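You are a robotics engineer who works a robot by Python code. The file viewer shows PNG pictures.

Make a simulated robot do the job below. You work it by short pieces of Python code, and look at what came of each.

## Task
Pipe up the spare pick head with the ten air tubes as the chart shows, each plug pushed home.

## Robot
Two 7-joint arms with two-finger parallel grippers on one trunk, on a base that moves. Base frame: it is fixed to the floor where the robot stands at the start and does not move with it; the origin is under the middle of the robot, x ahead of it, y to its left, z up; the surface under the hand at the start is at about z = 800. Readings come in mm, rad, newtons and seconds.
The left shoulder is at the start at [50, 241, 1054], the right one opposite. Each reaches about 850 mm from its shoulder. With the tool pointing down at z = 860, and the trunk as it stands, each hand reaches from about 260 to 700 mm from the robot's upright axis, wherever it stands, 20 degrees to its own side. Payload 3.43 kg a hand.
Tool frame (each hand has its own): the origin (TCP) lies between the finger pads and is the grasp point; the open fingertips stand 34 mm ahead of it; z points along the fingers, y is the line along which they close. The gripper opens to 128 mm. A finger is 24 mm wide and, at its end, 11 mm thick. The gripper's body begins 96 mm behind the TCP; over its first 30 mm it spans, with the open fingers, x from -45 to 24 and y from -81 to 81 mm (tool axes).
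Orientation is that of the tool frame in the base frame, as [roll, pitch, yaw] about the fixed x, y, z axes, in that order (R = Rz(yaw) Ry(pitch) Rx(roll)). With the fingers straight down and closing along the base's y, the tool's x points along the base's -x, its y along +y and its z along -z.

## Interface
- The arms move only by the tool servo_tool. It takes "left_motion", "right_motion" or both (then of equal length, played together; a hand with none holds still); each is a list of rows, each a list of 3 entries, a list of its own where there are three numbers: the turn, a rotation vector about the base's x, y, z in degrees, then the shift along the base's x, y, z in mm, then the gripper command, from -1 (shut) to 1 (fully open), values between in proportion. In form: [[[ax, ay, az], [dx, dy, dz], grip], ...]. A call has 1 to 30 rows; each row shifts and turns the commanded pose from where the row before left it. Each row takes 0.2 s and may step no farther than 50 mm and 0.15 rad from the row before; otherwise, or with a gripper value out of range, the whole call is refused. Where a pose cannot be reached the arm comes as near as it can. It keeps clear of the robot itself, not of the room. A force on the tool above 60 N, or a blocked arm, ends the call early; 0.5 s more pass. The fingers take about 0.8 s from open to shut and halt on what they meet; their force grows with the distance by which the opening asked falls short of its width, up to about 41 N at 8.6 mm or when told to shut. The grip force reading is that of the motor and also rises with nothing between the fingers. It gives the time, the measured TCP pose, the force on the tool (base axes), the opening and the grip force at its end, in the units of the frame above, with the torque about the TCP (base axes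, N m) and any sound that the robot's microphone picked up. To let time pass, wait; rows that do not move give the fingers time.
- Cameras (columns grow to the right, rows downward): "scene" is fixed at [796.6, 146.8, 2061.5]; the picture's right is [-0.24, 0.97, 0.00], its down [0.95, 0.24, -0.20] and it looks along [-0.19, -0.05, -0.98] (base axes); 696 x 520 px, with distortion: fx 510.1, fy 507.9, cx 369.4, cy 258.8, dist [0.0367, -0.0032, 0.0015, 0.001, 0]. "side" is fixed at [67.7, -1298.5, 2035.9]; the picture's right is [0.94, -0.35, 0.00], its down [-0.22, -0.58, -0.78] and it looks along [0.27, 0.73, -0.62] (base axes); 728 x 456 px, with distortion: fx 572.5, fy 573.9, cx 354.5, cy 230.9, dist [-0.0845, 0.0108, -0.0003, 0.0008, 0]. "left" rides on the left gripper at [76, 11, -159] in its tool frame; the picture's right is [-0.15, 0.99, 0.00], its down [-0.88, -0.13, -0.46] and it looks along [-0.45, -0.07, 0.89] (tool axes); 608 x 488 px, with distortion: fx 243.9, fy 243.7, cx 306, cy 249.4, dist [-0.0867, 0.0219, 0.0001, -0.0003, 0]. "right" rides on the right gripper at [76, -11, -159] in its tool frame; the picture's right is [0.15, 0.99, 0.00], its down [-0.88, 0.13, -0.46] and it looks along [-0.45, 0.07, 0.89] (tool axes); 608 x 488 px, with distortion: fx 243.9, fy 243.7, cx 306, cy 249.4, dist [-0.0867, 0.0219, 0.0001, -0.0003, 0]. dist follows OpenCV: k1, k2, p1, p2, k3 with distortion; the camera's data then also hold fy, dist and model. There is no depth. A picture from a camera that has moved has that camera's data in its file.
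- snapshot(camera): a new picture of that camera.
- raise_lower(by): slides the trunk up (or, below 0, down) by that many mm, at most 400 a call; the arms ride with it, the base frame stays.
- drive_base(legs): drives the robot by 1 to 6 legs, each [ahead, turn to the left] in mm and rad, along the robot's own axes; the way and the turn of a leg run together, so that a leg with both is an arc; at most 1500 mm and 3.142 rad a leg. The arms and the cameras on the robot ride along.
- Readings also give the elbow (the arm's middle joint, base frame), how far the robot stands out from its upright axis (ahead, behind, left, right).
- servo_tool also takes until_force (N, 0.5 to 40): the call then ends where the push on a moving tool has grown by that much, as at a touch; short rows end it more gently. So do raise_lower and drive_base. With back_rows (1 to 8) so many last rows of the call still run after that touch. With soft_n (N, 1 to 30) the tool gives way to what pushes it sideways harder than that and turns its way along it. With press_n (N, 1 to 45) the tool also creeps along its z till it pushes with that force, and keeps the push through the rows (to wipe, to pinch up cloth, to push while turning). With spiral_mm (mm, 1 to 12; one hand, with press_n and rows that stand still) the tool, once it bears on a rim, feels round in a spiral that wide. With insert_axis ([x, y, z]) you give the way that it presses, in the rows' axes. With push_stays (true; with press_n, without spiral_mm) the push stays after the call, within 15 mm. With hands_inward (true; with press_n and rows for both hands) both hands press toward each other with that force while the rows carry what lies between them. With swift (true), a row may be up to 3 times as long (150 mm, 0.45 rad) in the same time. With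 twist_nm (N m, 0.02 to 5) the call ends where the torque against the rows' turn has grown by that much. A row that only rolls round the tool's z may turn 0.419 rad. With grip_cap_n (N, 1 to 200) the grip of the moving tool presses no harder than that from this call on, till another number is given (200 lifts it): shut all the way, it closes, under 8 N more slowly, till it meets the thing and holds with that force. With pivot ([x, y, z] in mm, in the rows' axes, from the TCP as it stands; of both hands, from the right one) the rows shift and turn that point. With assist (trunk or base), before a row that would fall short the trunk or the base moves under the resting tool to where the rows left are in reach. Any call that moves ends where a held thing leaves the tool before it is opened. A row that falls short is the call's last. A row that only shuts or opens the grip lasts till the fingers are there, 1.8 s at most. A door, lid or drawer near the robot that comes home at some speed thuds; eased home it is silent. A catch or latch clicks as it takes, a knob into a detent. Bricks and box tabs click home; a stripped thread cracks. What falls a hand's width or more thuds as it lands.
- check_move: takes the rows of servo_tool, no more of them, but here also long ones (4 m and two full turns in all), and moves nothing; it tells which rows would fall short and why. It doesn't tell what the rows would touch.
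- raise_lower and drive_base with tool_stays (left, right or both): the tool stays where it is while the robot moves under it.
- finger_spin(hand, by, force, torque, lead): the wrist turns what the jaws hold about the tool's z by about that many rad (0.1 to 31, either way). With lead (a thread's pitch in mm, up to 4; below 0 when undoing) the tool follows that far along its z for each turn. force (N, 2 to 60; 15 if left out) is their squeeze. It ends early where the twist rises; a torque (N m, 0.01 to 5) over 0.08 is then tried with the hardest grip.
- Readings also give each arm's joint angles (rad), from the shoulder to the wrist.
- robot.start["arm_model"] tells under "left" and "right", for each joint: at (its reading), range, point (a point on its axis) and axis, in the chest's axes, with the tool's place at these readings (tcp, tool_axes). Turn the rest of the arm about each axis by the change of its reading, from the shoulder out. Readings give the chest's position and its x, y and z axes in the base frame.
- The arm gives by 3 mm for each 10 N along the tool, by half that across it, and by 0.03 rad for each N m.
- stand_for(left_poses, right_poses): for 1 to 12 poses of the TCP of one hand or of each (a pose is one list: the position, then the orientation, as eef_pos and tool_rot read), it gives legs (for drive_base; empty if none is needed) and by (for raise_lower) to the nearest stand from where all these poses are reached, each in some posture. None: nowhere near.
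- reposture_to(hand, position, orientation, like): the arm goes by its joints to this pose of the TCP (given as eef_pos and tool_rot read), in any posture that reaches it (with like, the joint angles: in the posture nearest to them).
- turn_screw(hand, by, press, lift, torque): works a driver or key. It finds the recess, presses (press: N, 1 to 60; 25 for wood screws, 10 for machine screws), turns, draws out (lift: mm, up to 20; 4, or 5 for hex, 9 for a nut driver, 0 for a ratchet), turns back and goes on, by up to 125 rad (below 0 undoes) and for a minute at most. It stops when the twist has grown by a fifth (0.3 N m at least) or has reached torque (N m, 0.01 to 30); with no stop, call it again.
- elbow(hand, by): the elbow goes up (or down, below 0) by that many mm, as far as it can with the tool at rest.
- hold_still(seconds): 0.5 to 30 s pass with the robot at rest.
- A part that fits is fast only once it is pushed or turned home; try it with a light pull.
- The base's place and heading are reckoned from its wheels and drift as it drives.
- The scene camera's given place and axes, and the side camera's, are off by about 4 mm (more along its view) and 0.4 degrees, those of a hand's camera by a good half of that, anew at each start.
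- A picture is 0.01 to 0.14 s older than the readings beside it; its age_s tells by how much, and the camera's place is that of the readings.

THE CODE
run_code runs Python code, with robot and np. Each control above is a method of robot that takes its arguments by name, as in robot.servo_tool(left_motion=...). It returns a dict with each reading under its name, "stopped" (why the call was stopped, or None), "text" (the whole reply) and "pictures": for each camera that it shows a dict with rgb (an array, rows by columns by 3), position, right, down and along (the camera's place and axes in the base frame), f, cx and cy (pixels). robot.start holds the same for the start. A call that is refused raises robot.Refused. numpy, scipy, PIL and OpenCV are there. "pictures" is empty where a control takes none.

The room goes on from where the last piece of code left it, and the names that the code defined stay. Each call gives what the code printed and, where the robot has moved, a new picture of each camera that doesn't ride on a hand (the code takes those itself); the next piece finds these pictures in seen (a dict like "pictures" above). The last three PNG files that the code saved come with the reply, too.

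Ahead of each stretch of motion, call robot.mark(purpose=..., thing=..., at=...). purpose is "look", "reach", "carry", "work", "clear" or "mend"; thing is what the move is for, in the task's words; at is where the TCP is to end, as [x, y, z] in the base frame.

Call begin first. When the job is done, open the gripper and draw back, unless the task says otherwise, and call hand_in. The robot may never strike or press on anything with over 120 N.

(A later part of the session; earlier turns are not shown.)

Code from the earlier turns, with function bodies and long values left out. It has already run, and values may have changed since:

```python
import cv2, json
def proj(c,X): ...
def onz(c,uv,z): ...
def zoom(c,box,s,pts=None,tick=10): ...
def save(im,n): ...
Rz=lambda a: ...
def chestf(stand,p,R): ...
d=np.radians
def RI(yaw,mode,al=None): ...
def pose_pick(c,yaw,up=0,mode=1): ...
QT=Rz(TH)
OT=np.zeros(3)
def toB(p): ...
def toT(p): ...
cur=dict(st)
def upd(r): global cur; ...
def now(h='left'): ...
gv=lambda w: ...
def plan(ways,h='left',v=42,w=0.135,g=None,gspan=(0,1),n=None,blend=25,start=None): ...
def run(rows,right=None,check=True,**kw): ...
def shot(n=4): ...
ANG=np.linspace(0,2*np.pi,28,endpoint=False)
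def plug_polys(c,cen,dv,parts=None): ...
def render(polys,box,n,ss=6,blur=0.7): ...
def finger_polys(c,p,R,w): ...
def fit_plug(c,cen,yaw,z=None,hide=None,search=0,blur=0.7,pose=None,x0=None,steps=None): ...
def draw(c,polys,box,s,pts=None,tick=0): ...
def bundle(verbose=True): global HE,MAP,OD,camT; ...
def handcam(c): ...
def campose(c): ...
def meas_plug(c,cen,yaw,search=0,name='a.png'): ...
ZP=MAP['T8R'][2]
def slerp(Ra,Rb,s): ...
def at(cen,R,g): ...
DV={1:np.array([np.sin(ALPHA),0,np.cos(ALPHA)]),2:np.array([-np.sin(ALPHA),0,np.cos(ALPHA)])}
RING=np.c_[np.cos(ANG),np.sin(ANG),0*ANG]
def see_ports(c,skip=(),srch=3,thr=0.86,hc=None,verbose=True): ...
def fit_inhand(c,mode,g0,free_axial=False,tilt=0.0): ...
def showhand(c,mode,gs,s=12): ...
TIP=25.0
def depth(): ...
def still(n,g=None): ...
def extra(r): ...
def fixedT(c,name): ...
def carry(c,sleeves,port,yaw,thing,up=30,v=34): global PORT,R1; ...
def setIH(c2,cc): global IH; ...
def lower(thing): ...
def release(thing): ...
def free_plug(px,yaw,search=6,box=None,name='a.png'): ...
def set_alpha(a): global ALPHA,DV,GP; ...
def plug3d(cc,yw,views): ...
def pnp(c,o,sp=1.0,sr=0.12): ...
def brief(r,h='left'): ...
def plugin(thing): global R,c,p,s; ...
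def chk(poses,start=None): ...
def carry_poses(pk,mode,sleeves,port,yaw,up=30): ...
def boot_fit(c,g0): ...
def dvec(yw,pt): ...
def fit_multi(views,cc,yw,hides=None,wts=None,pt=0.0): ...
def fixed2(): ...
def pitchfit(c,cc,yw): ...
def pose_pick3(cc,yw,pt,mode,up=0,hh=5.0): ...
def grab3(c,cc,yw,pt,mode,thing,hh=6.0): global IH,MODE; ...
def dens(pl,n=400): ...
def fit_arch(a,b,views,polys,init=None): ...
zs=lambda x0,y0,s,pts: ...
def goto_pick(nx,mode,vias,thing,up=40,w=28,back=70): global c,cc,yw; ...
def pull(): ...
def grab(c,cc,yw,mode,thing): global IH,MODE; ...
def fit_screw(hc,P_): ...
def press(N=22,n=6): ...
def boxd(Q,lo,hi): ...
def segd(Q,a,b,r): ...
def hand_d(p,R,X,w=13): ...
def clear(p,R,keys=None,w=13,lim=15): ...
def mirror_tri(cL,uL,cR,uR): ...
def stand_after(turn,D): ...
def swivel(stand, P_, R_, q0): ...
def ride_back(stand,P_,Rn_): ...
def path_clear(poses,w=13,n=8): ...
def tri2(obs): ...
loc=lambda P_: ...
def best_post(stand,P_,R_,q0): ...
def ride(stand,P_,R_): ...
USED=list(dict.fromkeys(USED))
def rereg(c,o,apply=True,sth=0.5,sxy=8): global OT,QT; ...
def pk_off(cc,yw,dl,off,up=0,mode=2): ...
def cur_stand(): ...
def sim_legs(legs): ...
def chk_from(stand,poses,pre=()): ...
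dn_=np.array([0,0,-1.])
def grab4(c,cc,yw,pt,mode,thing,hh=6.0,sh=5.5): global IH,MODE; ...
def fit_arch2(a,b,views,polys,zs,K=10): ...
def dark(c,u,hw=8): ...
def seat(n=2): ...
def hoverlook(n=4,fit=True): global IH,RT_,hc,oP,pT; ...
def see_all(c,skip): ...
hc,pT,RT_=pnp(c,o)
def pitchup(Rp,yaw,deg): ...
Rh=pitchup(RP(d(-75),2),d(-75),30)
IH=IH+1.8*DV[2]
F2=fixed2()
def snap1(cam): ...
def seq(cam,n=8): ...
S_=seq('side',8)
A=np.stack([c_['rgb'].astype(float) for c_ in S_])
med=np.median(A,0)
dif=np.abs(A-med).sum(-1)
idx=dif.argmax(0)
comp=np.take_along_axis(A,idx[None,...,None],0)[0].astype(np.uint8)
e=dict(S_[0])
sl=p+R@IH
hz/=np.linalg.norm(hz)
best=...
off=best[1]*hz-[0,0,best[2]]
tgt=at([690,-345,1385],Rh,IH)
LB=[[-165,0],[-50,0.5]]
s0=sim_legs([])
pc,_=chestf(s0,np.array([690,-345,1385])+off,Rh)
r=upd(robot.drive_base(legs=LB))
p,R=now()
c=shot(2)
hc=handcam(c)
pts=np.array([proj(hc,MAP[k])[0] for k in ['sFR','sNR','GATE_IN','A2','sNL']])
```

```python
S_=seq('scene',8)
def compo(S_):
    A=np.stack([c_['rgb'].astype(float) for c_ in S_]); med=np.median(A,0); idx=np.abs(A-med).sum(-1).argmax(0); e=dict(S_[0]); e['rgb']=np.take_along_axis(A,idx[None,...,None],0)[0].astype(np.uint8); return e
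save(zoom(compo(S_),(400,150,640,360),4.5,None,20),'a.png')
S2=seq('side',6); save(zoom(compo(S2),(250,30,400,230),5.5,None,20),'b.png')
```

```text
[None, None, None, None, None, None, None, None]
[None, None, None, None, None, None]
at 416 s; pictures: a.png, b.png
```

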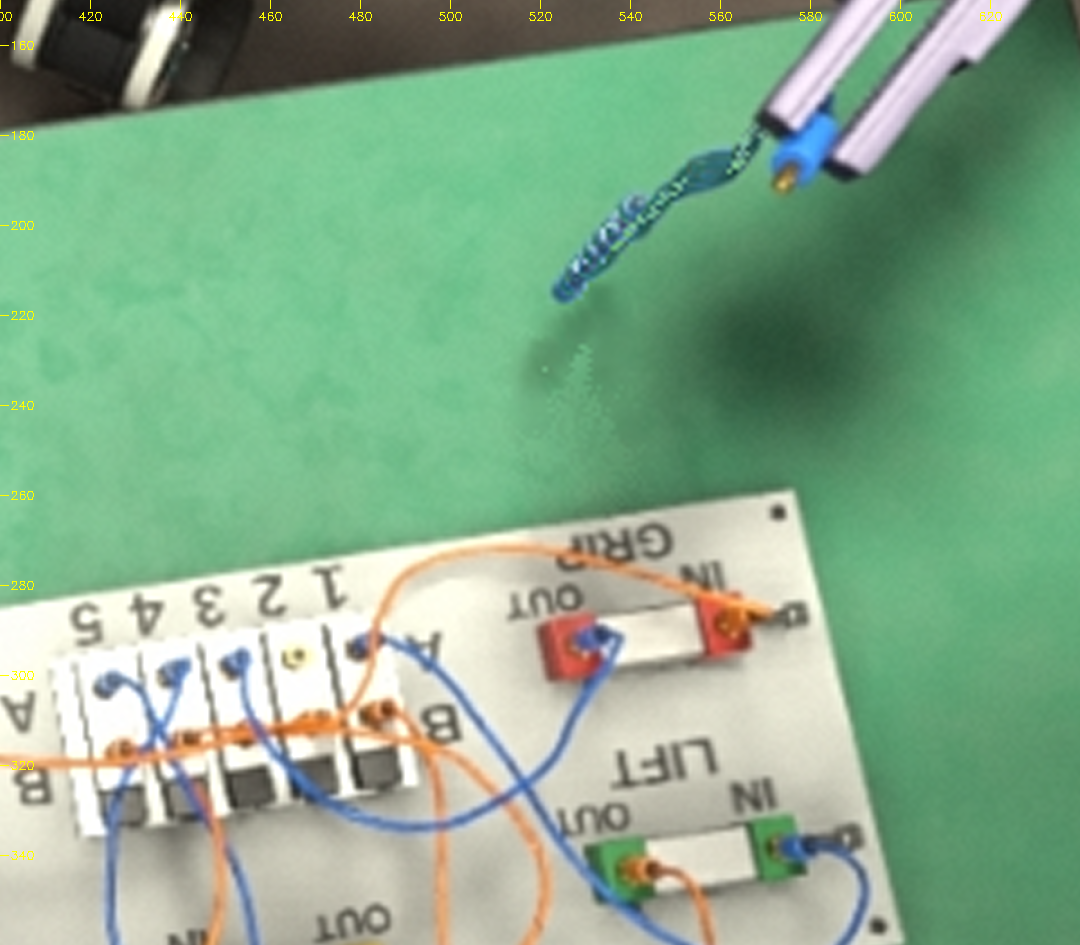

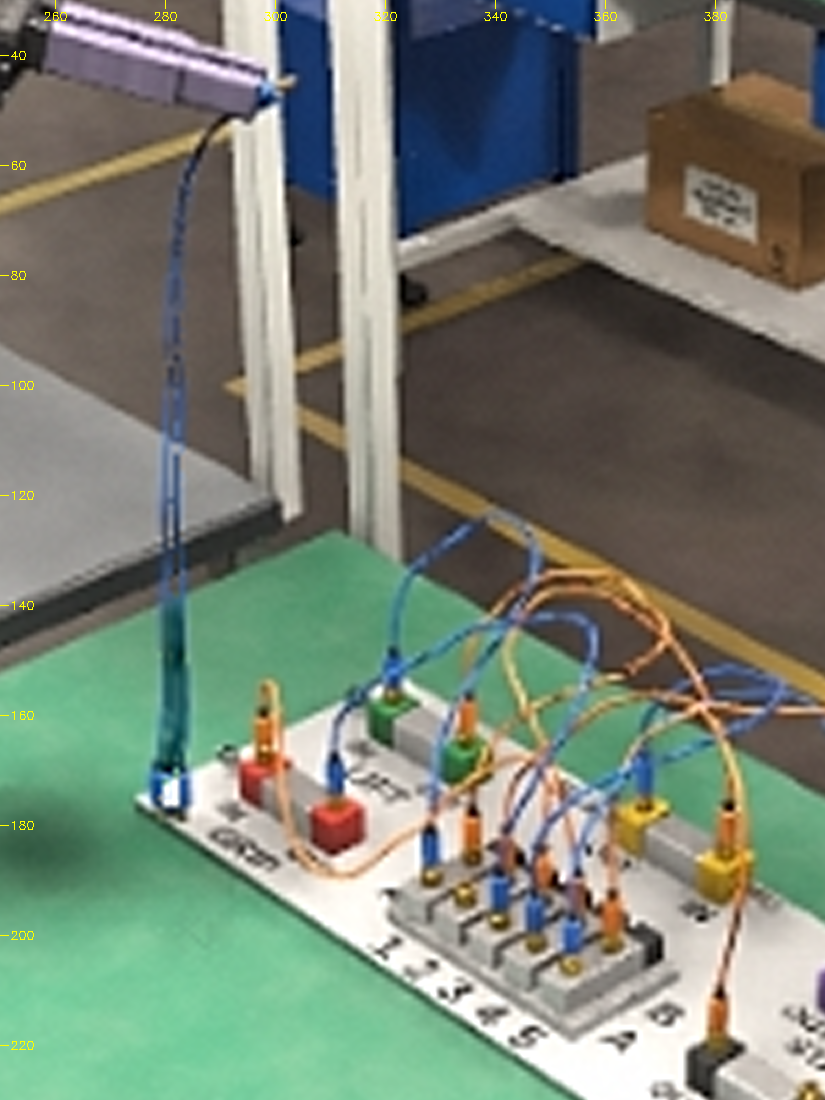

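```python
F2=fixed2()
hp,e1=tri2([(F2[0],(533,205)),(F2[1],(281,173))]); hs,e2=tri2([(F2[0],(579,183)),(F2[1],(297,47.5))]); p,R=now(); sl=p+R@IH
print('hanging',hp.round(),e1,'held',hs.round(),e2,'believed',sl.round())
```

```text
hanging [527. 217. 949.] [[-8.3, 9.0], [-6.9, -3.1]] held [ 602.  141. 1394.] [[0.0, -0.1], [0.0, 0.0]] believed [ 599.  149. 1390.]
at 417 s; pictures: none, as the robot has not moved
```

```python
F2=fixed2(); exp=hs+[-28,28,-464]
a=zoom(F2[0],(480,160,600,260),6,proj(F2[0],exp),20); b=zoom(F2[1],(250,110,320,210),6,proj(F2[1],exp),20); save(np.hstack([a,b]),'a.png')
```

```text
at 417 s; pictures: a.png
```

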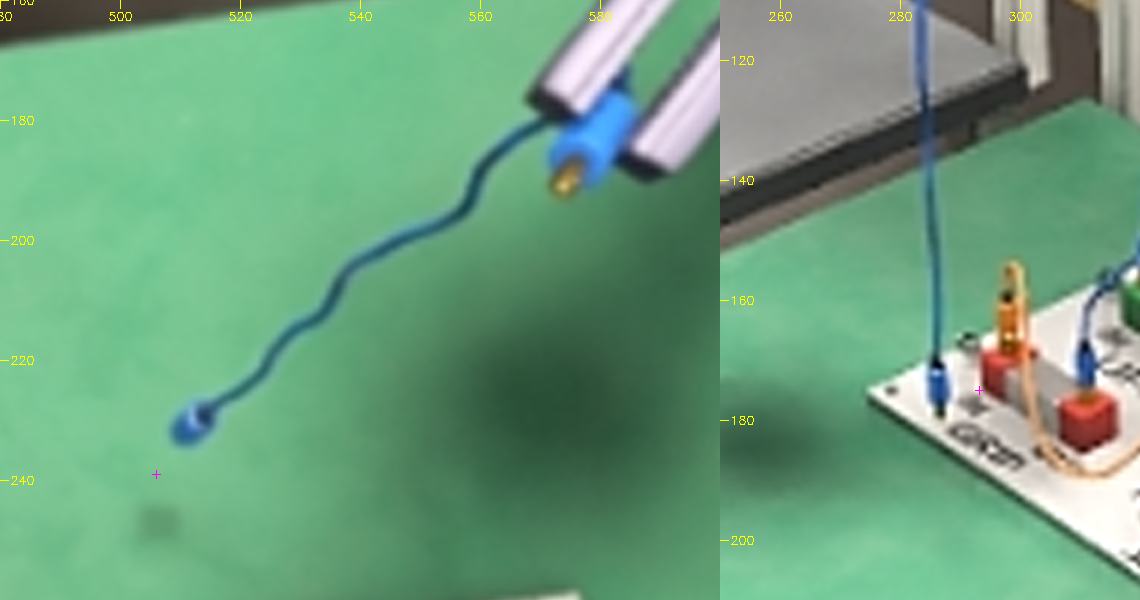

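```python
hp,e1=tri2([(F2[0],(512,231)),(F2[1],(286,174))]); print(hp.round(),e1,(hp-hs).round())
a=toT(np.r_[cur['robot x, y, heading'][:2],0]); dth=np.arctan2(*(hs-a)[1::-1])-np.arctan2(*(sl-a)[1::-1]); print(np.degrees(dth))
Qn=QT@Rz(-dth); OT=OT+QT@a-Qn@a; QT=Qn; p,R=now(); print((p+R@IH).round(),sim_legs([]))
RG=RI(d(-12),2)
SLx=[([530,92,1330],0.0),([528,72,1280],0.06),([550,18,1222],0.25),([592,-62,1135],0.55),([640,-150,1035],0.85),([688,-222,950],1.0)]
ways=[at(s_,slerp(R,RG,f),IH) for s_,f in SLx]+[at(MAP['GATE_IN']+[0,0,42],RG,IH)]
for P_,Rn in ways: print(P_.round(),'z',Rn[:,2],'x',Rn[:,0],'tip',Rn@DV[2],'wrist',(P_-236*Rn[:,2]).round())
rows=plan(ways,v=34,w=0.13); print(len(rows),robot.check_move(left_motion=rows[:30])['text'][:300]); print(path_clear([(p,R)]+ways,11))
```

```text
[557. 187. 932.] [[0.4, -0.4], [0.3, 0.1]] [ -45.   46. -462.]
-0.7976831665259583
[ 600.  141. 1390.] (np.float64(6.935992413510572), np.float64(33.67311662031723), np.float64(-0.5621660211055483), 1209.4)
[ 508.  115. 1343.] z [ 0.67 -0.69 -0.26] x [-0.19  0.19 -0.96] tip [ 0.61 -0.62  0.49] wrist [ 349.  278. 1405.]
[ 507.   95. 1294.] z [ 0.63 -0.71 -0.31] x [-0.1   0.32 -0.94] tip [ 0.52 -0.73  0.45] wrist [ 357.  262. 1367.]
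[ 531.   39. 1241.] z [ 0.54 -0.7  -0.47] x [ 0.23  0.66 -0.72] tip [ 0.22 -0.96  0.17] wrist [ 404.  205. 1352.]
[ 572.  -47. 1159.] z [ 0.49 -0.52 -0.7 ] x [ 0.69  0.72 -0.06] tip [-0.14 -0.88 -0.45] wrist [ 457.   76. 1324.]
[ 616. -142. 1059.] z [ 0.6  -0.25 -0.76] x [0.8  0.22 0.56] tip [-0.14 -0.34 -0.93] wrist [ 475.  -82. 1238.]
[ 662. -216.  971.] z [ 0.69 -0.15 -0.71] x [ 0.69 -0.15  0.71] tip [-0. -0. -1.] wrist [ 498. -182. 1138.]
[ 670. -222.  918.] z [ 0.69 -0.15 -0.71] x [ 0.69 -0.15  0.71] tip [-0.  0. -1.] wrist [ 506. -187. 1085.]
29 every row is in reach
{}
at 417 s; pictures: scene, side
```

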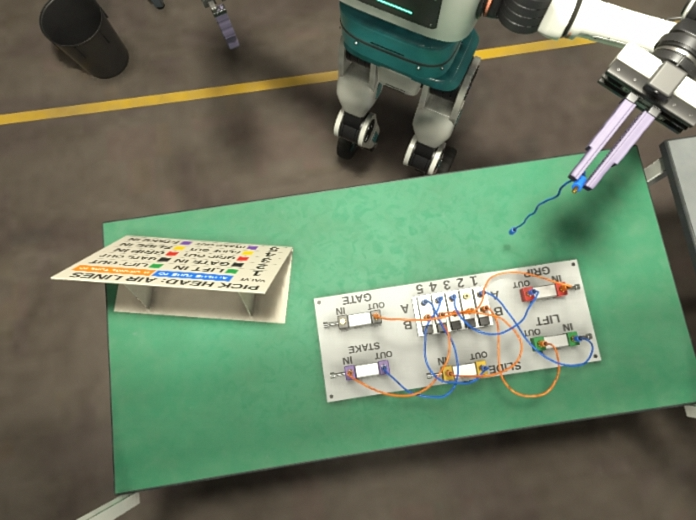

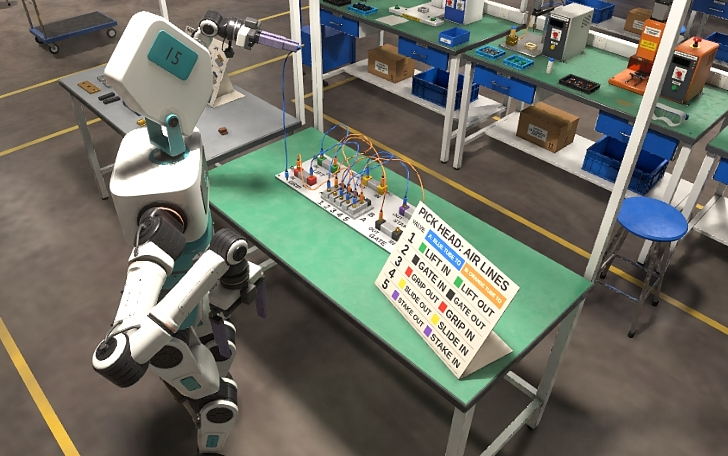

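```python
PORT='GATE_IN'; R1=RG
robot.mark(purpose='carry',thing='last blue air tube, plug to GATE IN',at=toB(ways[-1][0]).tolist())
r=run(rows)
c=shot(3); hc=handcam(c); pts=np.array([proj(hc,MAP[k])[0] for k in ['sFR','sNR','GATE_IN','A2','sNL']]); print(pts)
save(zoom(c,(0,0,608,380),2,pts,50),'a.png')
```

```text
stop:  | T [ 668.6 -219.7  916.1] F [ 0.1 -0.5 -0.8] w 11.5 q [ 1.42  0.26 -1.75  1.18  0.7  -1.2  -1.58] elb [ 467.  100. 1161.] t 423.6 {'stops so far': 2}
[[ 311.16  131.88]
 [ 374.77  281.79]
 [ 310.18  238.23]
 [  49.5   340.94]
 [-194.27  479.92]]
at 424 s; pictures: scene, side, a.png
```

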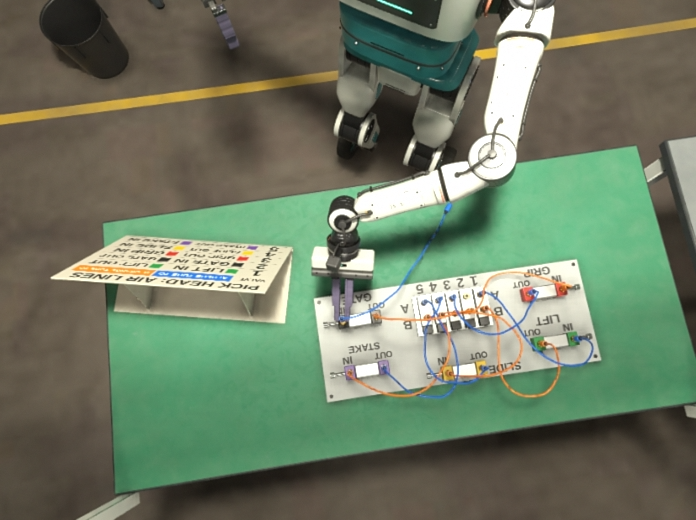

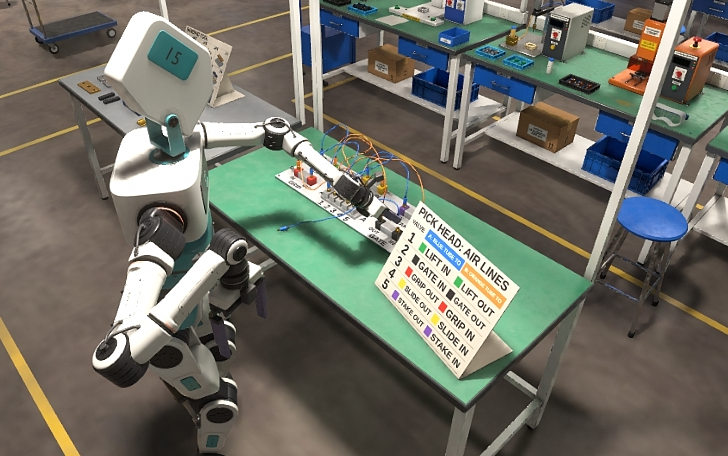

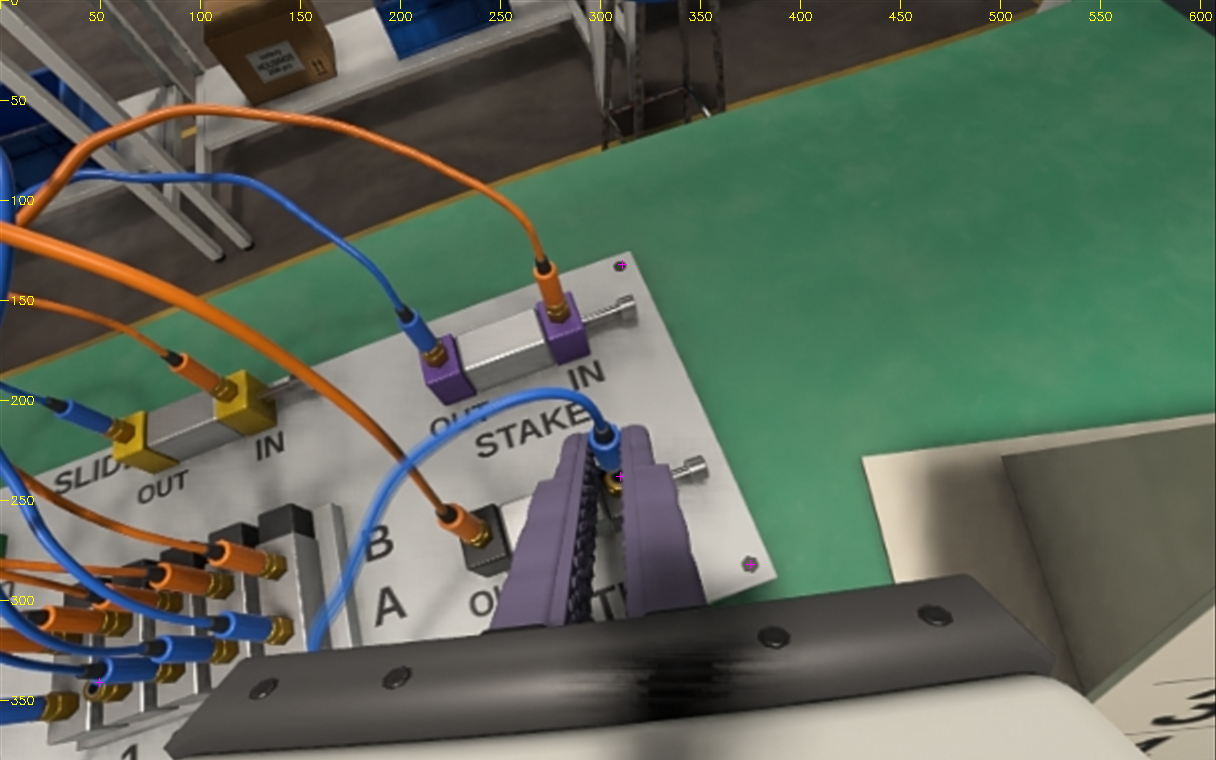

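```python
EXTRA=['sFR','sNR']; c=shot(4); o=see_all(c,USED); print(o); rereg(c,o,sth=0.3,sxy=2); c=hoverlook()
```

```text
{'sFR': array([309.63, 132.96]), 'sNR': array([374.59, 282.68])}
drift [ 1.83  1.03 -0.2  -0.14] at tool [ 0.9 -1.2 -0. ] res px [ 0.5 -0.2 -0.5  0.1]
['sFR', 'sNR']
pnp n 2 tool shift [-0.23  0.49  0.41] rot [ 0.03 -0.04 -0.28] rms px 0.23
boot fit 0.96 0.0 0.0
tip - port [-0.58  1.16 17.81] axis [ 0.  0. -1.]
at 429 s; pictures: a.png
```

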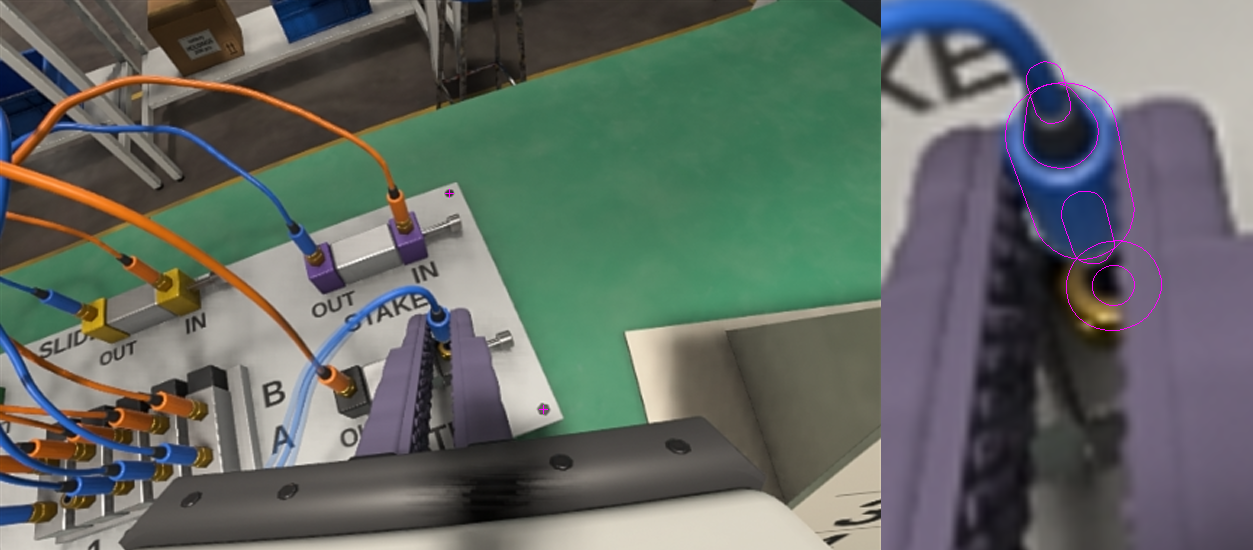

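```python
pT=pT-np.array([0.5,0,0])
ok=plugin('last blue air tube, plug in GATE IN'); print(ok)
save(zoom(c,(0,0,608,380),1.8,None,0),'b.png')
```

```text
stop: stopped in row 12 (left hand): the force on the tool changed by as muc | T [ 672.4 -222.8  891.7] F [ 1.2 -0.2 -0.4] w 11.5 q [ 1.38  0.24 -1.78  1.12  0.68 -1.15 -1.56] elb [ 462.   92. 1150.] t 431.7 {'stops so far': 2}
pnp n 2 tool shift [10.03 -1.88 -9.85] rot [-0.04  0.01 -0.06] rms px 0.17
sleeve - port [12.23 -3.14  7.52]
stop:  | T [ 671.8 -223.5  886. ] F [-5.   5.  20.5] w 11.5 q [ 1.36  0.22 -1.78  1.1   0.64 -1.14 -1.53] elb [ 462.   91. 1144.] t 433.1 {'left_mean force': [-2.8, 1.63, 12.79], 'heard': 'snap', 'stops so far': 2}
pnp n 2 tool shift [ 12.35  -1.22 -11.22] rot [ 0.   -0.02 -0.93] rms px 0.3
sleeve - port [14.74 -1.02  0.4 ]
stop:  | T [ 672.4 -223.4  886.3] F [1.4 0.4 5. ] w 11.5 q [ 1.37  0.23 -1.78  1.11  0.65 -1.14 -1.54] elb [ 462.   93. 1146.] t 433.8 {'stops so far': 2}
stop:  | T [ 672.4 -222.8  885.8] F [ 4.2 -1.6 -3.8] w 11.5 q [ 1.37  0.24 -1.77  1.12  0.67 -1.14 -1.56] elb [ 464.   97. 1148.] t 435.2 {'left_mean force': [3.75, -0.57, -2.99], 'stops so far': 2}
pnp n 2 tool shift [ 10.67  -1.69 -10.54] rot [-0.03 -0.01 -0.3 ] rms px 0.25
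sleeve - port [13.64 -2.52  1.15]
heard snap pull -3.8 collet 7.5 pressed 0.4 pulled 1.1
True
at 435 s; pictures: scene, side, b.png
```

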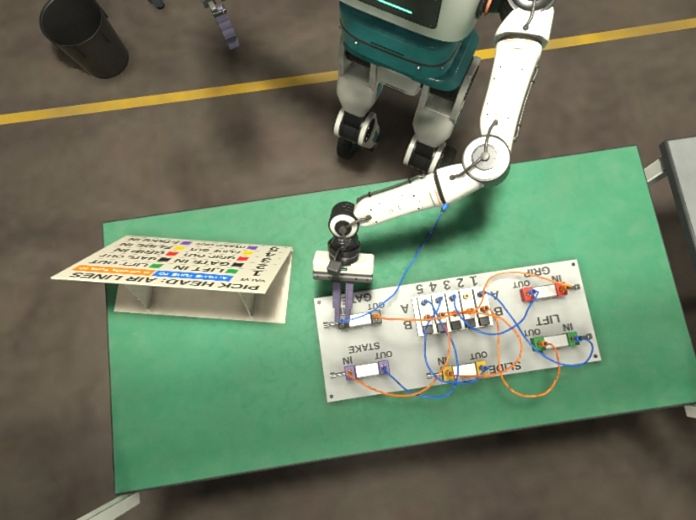

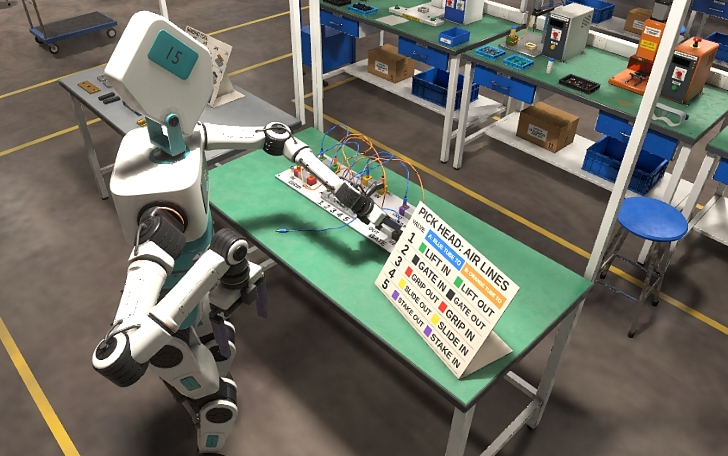

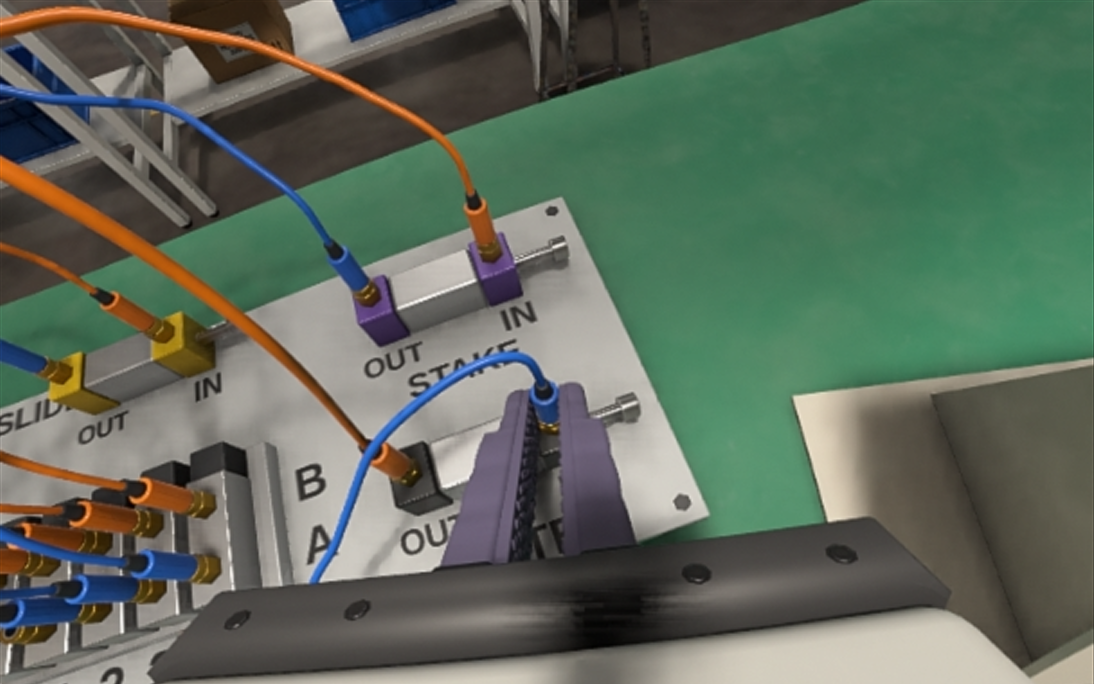

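```python
F2=fixed2(); g0=onz(F2[1],(282,230.5),ZP)[0]; print(g0)
x,(cs_,dv),er=fit_plug(F2[1],g0,d(150),search=6); print(cs_.round(1),np.degrees(x[2]/25),er)
c_,y_,pt_,im=fit_multi(F2,cs_,x[2]/25,wts=[0.5,1]); save(im,'a.png')
save(np.hstack([zoom(F2[0],(390,180,490,300),6,None,20),zoom(F2[1],(260,170,400,290),6,None,20)]),'b.png')
```

```text
[440.01  73.86 806.41]
[440.6  72.1 806.4] 138.7782322954989 0.12170261057573968
3d plug [440.3  70.8 807.4] yaw 143.8 pitch -7.9
at 435 s; pictures: a.png, b.png
```

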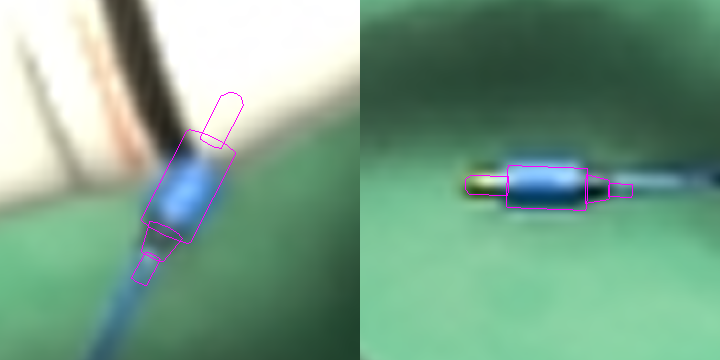

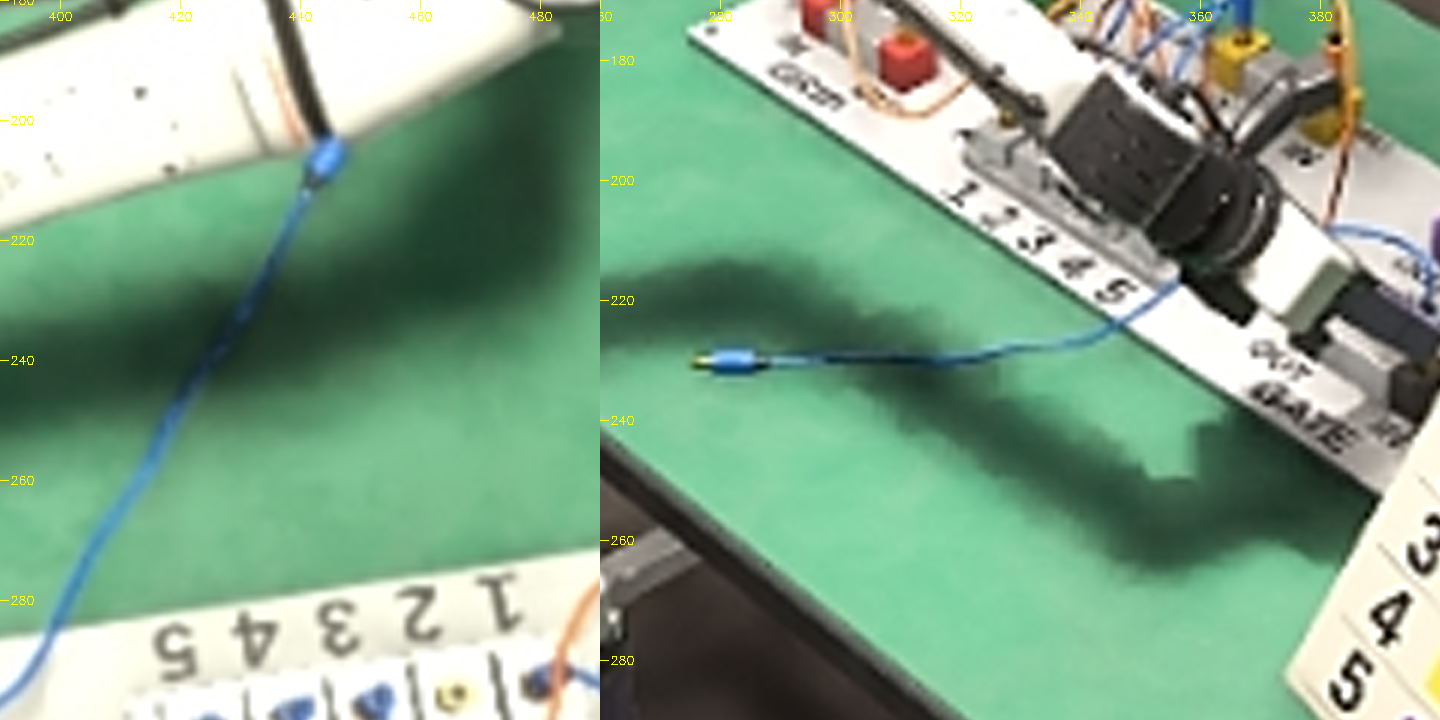

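```python
p,R=now(); nx=(np.array([440.5,71.3,ZP]),d(141))
SLx=[([450,68,865],0.02),([525,62,975],0.5),([635,68,1020],0.95),([677,71,980],1.0)]
for al,dl in ((42,0),(45,0),(45,8),(48,8)):
    set_alpha(al); hov=pose_pick(nx[0],nx[1]-d(dl),42,1); pk=pose_pick(nx[0],nx[1]-d(dl),0,1)
    ways=[(p-80*R[:,2],R),(np.array([560,-100,985.]),slerp(R,hov[1],0.35)),(np.array([490,20,950.]),slerp(R,hov[1],0.8)),(hov[0]+[0,0,30],hov[1]),hov]
    rows=plan(ways); t1=robot.check_move(left_motion=rows)['text']; cp=carry_poses(pk,1,SLx,'A2',0,up=28); t2=chk(ways+cp)
    print(al,dl,len(rows),t1[:200],'|',t2[:200],best_post(sim_legs([]),*pk,[1.7,0.5,-2.3,1.2,2.1,-1.7,0.2]))
```

```text
42 0 24 every row is in reach | every row is in reach (np.float64(0.34), [1.48, 0.45, -2.23, 1.13, 2.19, -1.67, 0.39], [484.0, 162.0, 1172.0])
45 0 24 every row is in reach | every row is in reach (np.float64(0.36), [1.47, 0.52, -2.15, 1.22, 2.11, -1.65, 0.45], [487.0, 181.0, 1173.0])
45 8 23 every row is in reach | every row is in reach (np.float64(0.36), [1.49, 0.46, -2.19, 1.24, 2.07, -1.65, 0.39], [485.0, 165.0, 1177.0])
48 8 23 every row is in reach | every row is in reach (np.float64(0.4), [1.51, 0.51, -2.17, 1.32, 2.03, -1.61, 0.43], [488.0, 179.0, 1182.0])
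at 435 s; pictures: scene, side
```

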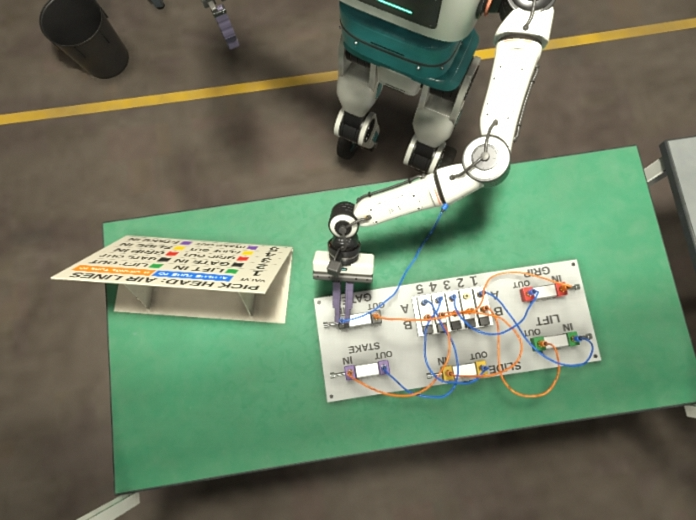

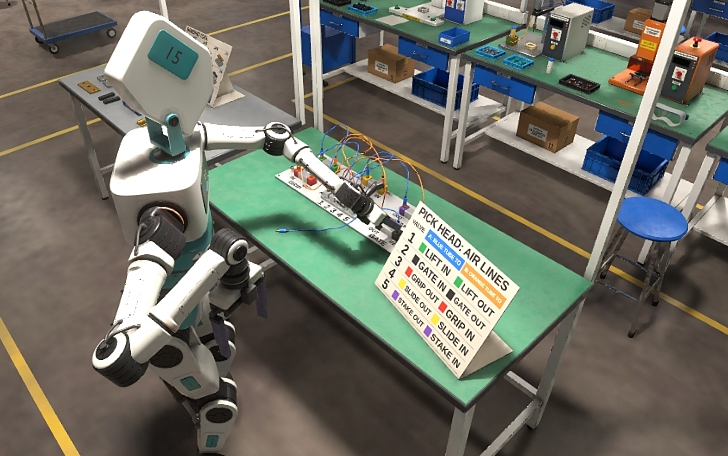

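```python
release('last blue air tube, plug in GATE IN')
set_alpha(42); p,R=now(); hov=pose_pick(*nx,42,1)
robot.mark(purpose='reach',thing='last blue air tube, free plug',at=toB(hov[0]-[0,0,42]).tolist())
ways=[(p-80*R[:,2],R),(np.array([560,-100,985.]),slerp(R,hov[1],0.35)),(np.array([490,20,950.]),slerp(R,hov[1],0.8)),(hov[0]+[0,0,30],hov[1]),hov]
r=run(plan(ways,g=gv(28),gspan=(0.4,0.8)))
c=shot(); cc,yw,im=meas_plug(c,*nx,search=12,name='b.png'); pitchfit(c,cc,yw)
F2=fixed2(); hc=handcam(c); pp,RR=campose(c); fp=finger_polys(hc,pp,RR,c['w']+1)
c_,y_,pt_,im=fit_multi([hc,F2[1]],cc,yw,hides=[fp,None]); save(im,'a.png')
```

```text
stop:  | T [ 672.6 -222.7  887.4] F [ 0.8  0.2 -0.2] w 21.5 q [ 1.37  0.24 -1.77  1.11  0.67 -1.14 -1.56] elb [ 461.   97. 1145.] t 436.4 {'left_mean force': [0.25, 0.06, -0.84], 'stops so far': 2}
stop:  | T [453.4  58.6 875.7] F [ 0.4 -0.3 -0.6] w 28.5 q [ 1.52  0.55 -2.1   1.26  2.13 -1.76  0.48] elb [ 493.  189. 1186.] t 441.7 {'stops so far': 2}
plug [439.3  70.9 806.4] 138.7 was [440.5  71.3 806.4] 141.0 err 0.114
pitch fit [439.5  70.8 807.4] [138.2  -4.7] 0.111
3d plug [439.5  70.8 807.4] yaw 138.4 pitch -3.1
at 442 s; pictures: scene, side, b.png, a.png
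```

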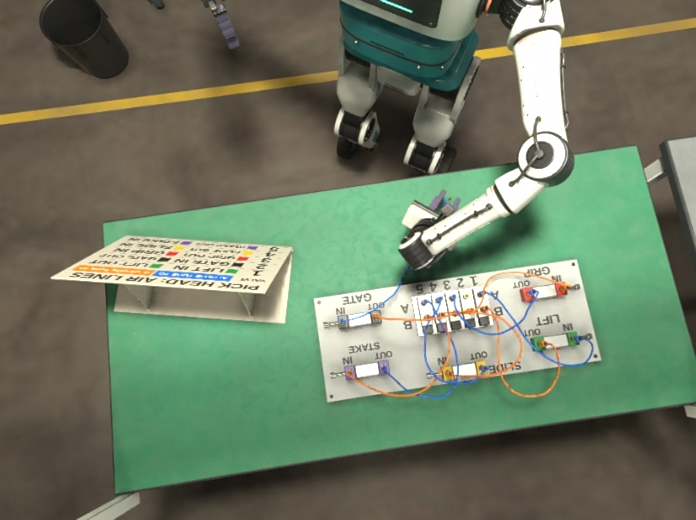

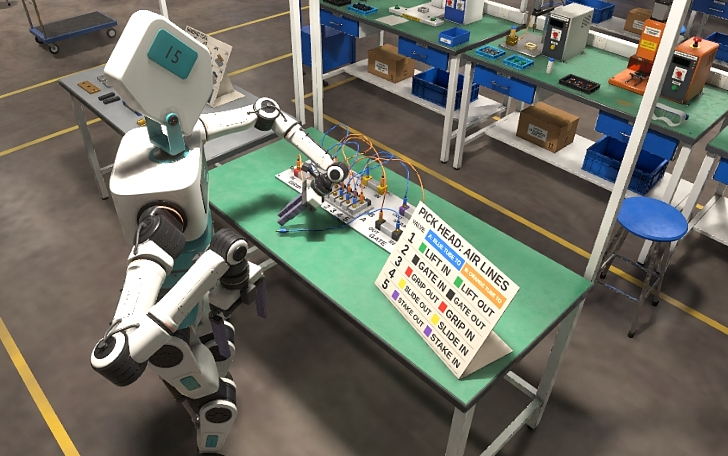

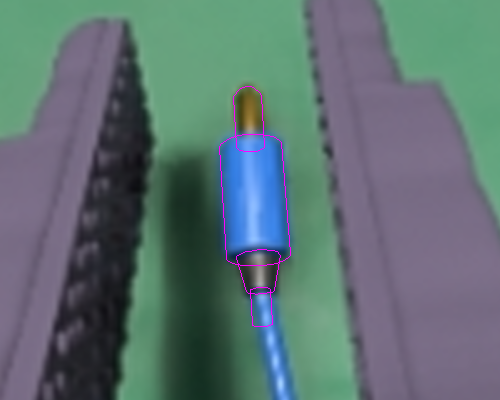

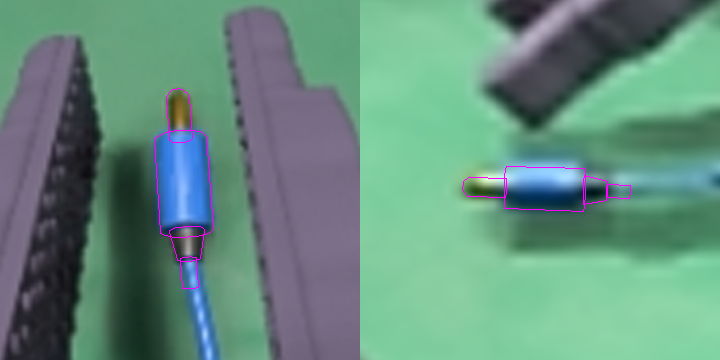

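```python
c2=grab(c,cc-1.5*dvec(yw,0),yw,1,'last blue air tube, free plug'); print(IH)
r=carry(c2,SLx,'A2',0,'last blue air tube, plug to valve 2 A',up=28)
def dark(c,u,hw=8):
    # the dark blob nearest to the expected place
    x0,y0=int(round(u[0]))-hw,int(round(u[1]))-hw; I=c['rgb'][y0:y0+2*hw+1,x0:x0+2*hw+1].astype(float).mean(-1); bg=np.percentile(I,75)
    cen=I[hw-3:hw+4,hw-3:hw+4]; j=np.unravel_index(cen.argmin(),cen.shape); lo=cen.min()
    W=np.clip((bg-I)/(bg-lo)*1.6-0.3,0,1); n_,lab=cv2.connectedComponents((W>0).astype(np.uint8)); W=W*(lab==lab[hw-3+j[0],hw-3+j[1]])
    yy,xx=np.mgrid[:2*hw+1,:2*hw+1]; return np.array([x0+(W*xx).sum()/W.sum(),y0+(W*yy).sum()/W.sum()])
EXTRA=['sNL']; c=shot(4); o=see_all(c,USED); print(o); hc=handcam(c)
pts=np.array([proj(hc,MAP[k])[0] for k in ['A2','sNL','sNR','sFL','sFR']]); print(pts)
save(zoom(c,(0,0,608,380),2,pts,0)[::-1,::-1],'a.png')
```

```text
stop:  | T [455.8  55.3 834. ] F [-1.1  0.1  0.1] w 28.5 q [ 1.42  0.48 -2.1   1.15  2.08 -1.72  0.43] elb [ 486.  166. 1159.] t 443.1 {'stops so far': 2}
stop:  | T [456.5  54.  831.2] F [ 0.2  0.  -0.6] w 11.0 q [ 1.41  0.47 -2.1   1.13  2.08 -1.72  0.42] elb [ 485.  165. 1158.] t 444.0 {'stops so far': 2}
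dz -1.7 hh 4.54 sh 3.05
[-5.52  0.   33.89]
stop:  | T [655.7  72.2 918.2] F [-0.2 -0.7 -0.5] w 11.7 q [ 1.71  1.04 -2.15  1.99  0.65 -1.22  1.84] elb [ 465.  336. 1228.] t 448.2 {'stops so far': 2}
{}
[[299.49 196.39]
 [634.68  68.24]
 [-56.87 193.61]
 [478.56 209.5 ]
 [125.2  261.49]]
at 448 s; pictures: scene, side, a.png
```

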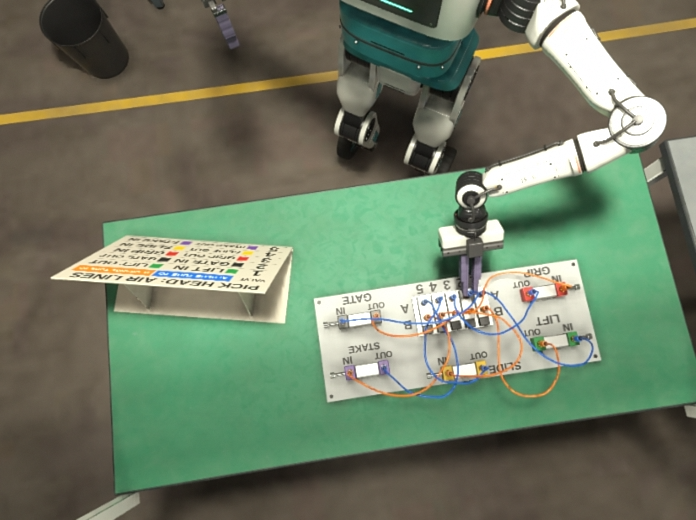

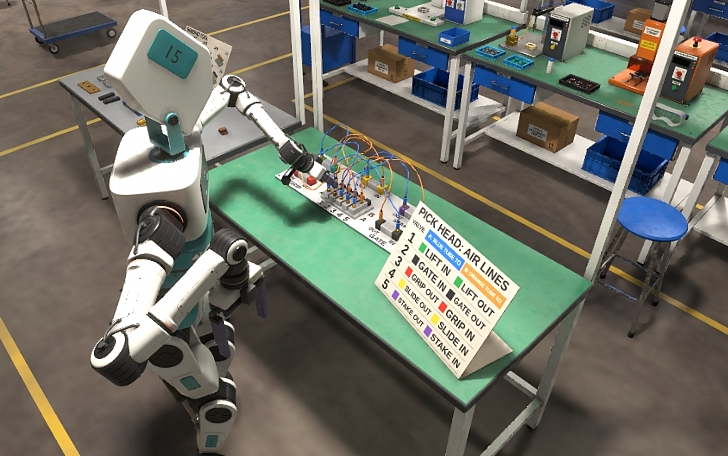

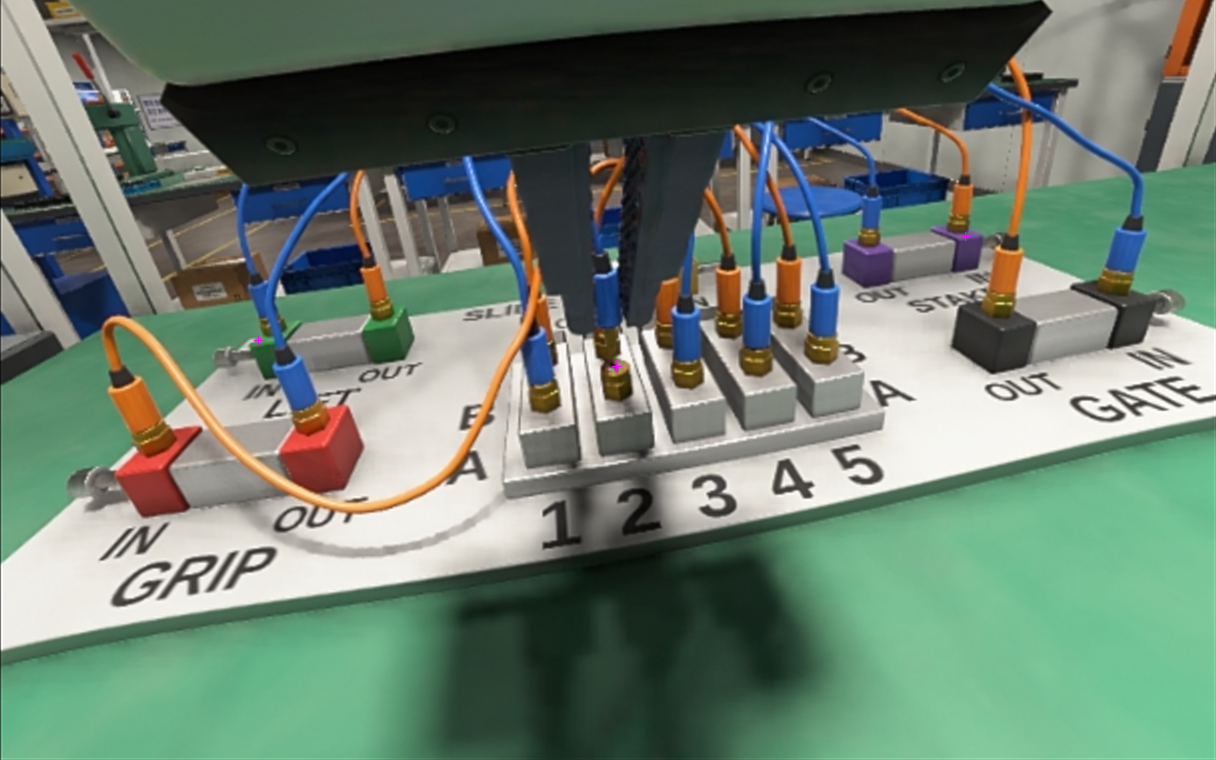

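```python
BLUE={'A1','A2','A3','A4','A5','LIFT_IN','GATE_IN','GRIP_OUT','SLIDE_OUT','STAKE_OUT'}
def sleeve_obs(c,hc,k,z=12.5,srch=4):
    cen=MAP[k]+[0,0,z]; ring=np.c_[np.cos(ANG),np.sin(ANG),0*ANG]*6.0
    H=cv2.convexHull(proj(hc,np.vstack([cen+ring+[0,0,12],cen+ring-[0,0,12]])).astype(np.float32))[:,0]
    B=cv2.convexHull(proj(hc,np.vstack([cen+ring*0.72+[0,0,12],cen+ring*0.48+[0,0,19]])).astype(np.float32))[:,0]
    m=srch+4; box=[int(H[:,0].min())-m,int(H[:,1].min())-m,int(H[:,0].max())+m,int(H[:,1].max())+m]
    if box[0]<0 or box[1]<0 or box[2]>607: return None
    I=c['rgb'][box[1]:box[3],box[0]:box[2]].astype(float); r_,g_,b_=I[...,0],I[...,1],I[...,2]; sm=I.sum(-1)+30
    Y=np.clip((b_-r_)/sm*3.2,0,1) if k in BLUE else np.clip(((r_-g_)/sm-0.08)*7,0,1)
    def sc(dx,dy):
        A=render([(0,0,H+[dx,dy]),(0,1,B+[dx,dy])],box,2,blur=0.6); t=A[...,1]; t=t-t.mean(); return (t*Y).sum()/np.sqrt((t*t).sum()*((Y-Y.mean())**2).sum())
    q,dx,dy=max((sc(a,b),a,b) for a in np.arange(-srch,srch+.1,1) for b in np.arange(-srch,srch+.1,1))
    q,dx,dy=max((sc(dx+a,dy+b),dx+a,dy+b) for a in np.arange(-.75,.8,.25) for b in np.arange(-.75,.8,.25))
    MAP['s_'+k]=cen; return proj(hc,cen)[0]+[dx,dy],q,(dx,dy)
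def see_plugs(c,keys,thr=0.85):
    h_=handcam(c); o={}
    for k in keys:
        r_=sleeve_obs(c,h_,k)
        if r_ is not None:
            print(k,round(r_[1],2),r_[2],end='; ')
            if r_[1]>thr: o['s_'+k]=r_[0]
    print(); return o
KEYS=['A3','A4','A5','GRIP_OUT','GRIP_IN','GATE_OUT','GATE_IN','LIFT_OUT']
o=see_plugs(c,KEYS); hc,pT,RT_=pnp(c,o)
print('tip - port',(pT+RT_@(IH+TIP*DV[MODE])-MAP[PORT]).round(2),'axis',(RT_@DV[MODE]).round(3))
u=proj(hc,pT+RT_@IH)[0]; box=(int(u[0])-85,int(u[1])-55,int(u[0])+45,int(u[1])+30); cb=dict(hc); cb['rgb']=np.clip(255*(c['rgb']/255.)**0.7,0,255).astype(np.uint8)
pol=[h for _,_,h in plug_polys(hc,pT+RT_@IH,RT_@DV[MODE])]+[proj(hc,MAP[PORT]+RING*3.1),proj(hc,MAP[PORT]+RING*7)]+[h for k in('A3','A4') for _,_,h in plug_polys(hc,MAP[k]+[0,0,12.5],dn_)]
save(draw(cb,pol,box,10)[::-1,::-1],'a.png'); save(zoom(cb,box,10,None,0)[::-1,::-1],'b.png')
```

```text
A3 0.95 (np.float64(0.0), np.float64(0.5)); A4 0.96 (np.float64(0.5), np.float64(1.25)); A5 0.95 (np.float64(1.0), np.float64(1.5)); GRIP_OUT 0.92 (np.float64(2.0), np.float64(-0.75)); GRIP_IN 0.77 (np.float64(1.5), np.float64(-2.75)); GATE_OUT 0.95 (np.float64(1.5), np.float64(-1.0)); GATE_IN 0.93 (np.float64(1.25), np.float64(0.75)); LIFT_OUT 0.88 (np.float64(1.25), np.float64(-0.75)); 
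drop s_GATE_OUT 1.8
pnp n 6 tool shift [ 0.57 -0.59 -0.85] rot [ 0.1  -0.11 -0.33] rms px 0.59
tip - port [-0.92  1.05 13.49] axis [-0.    0.01 -1.  ]
at 448 s; pictures: a.png, b.png
```

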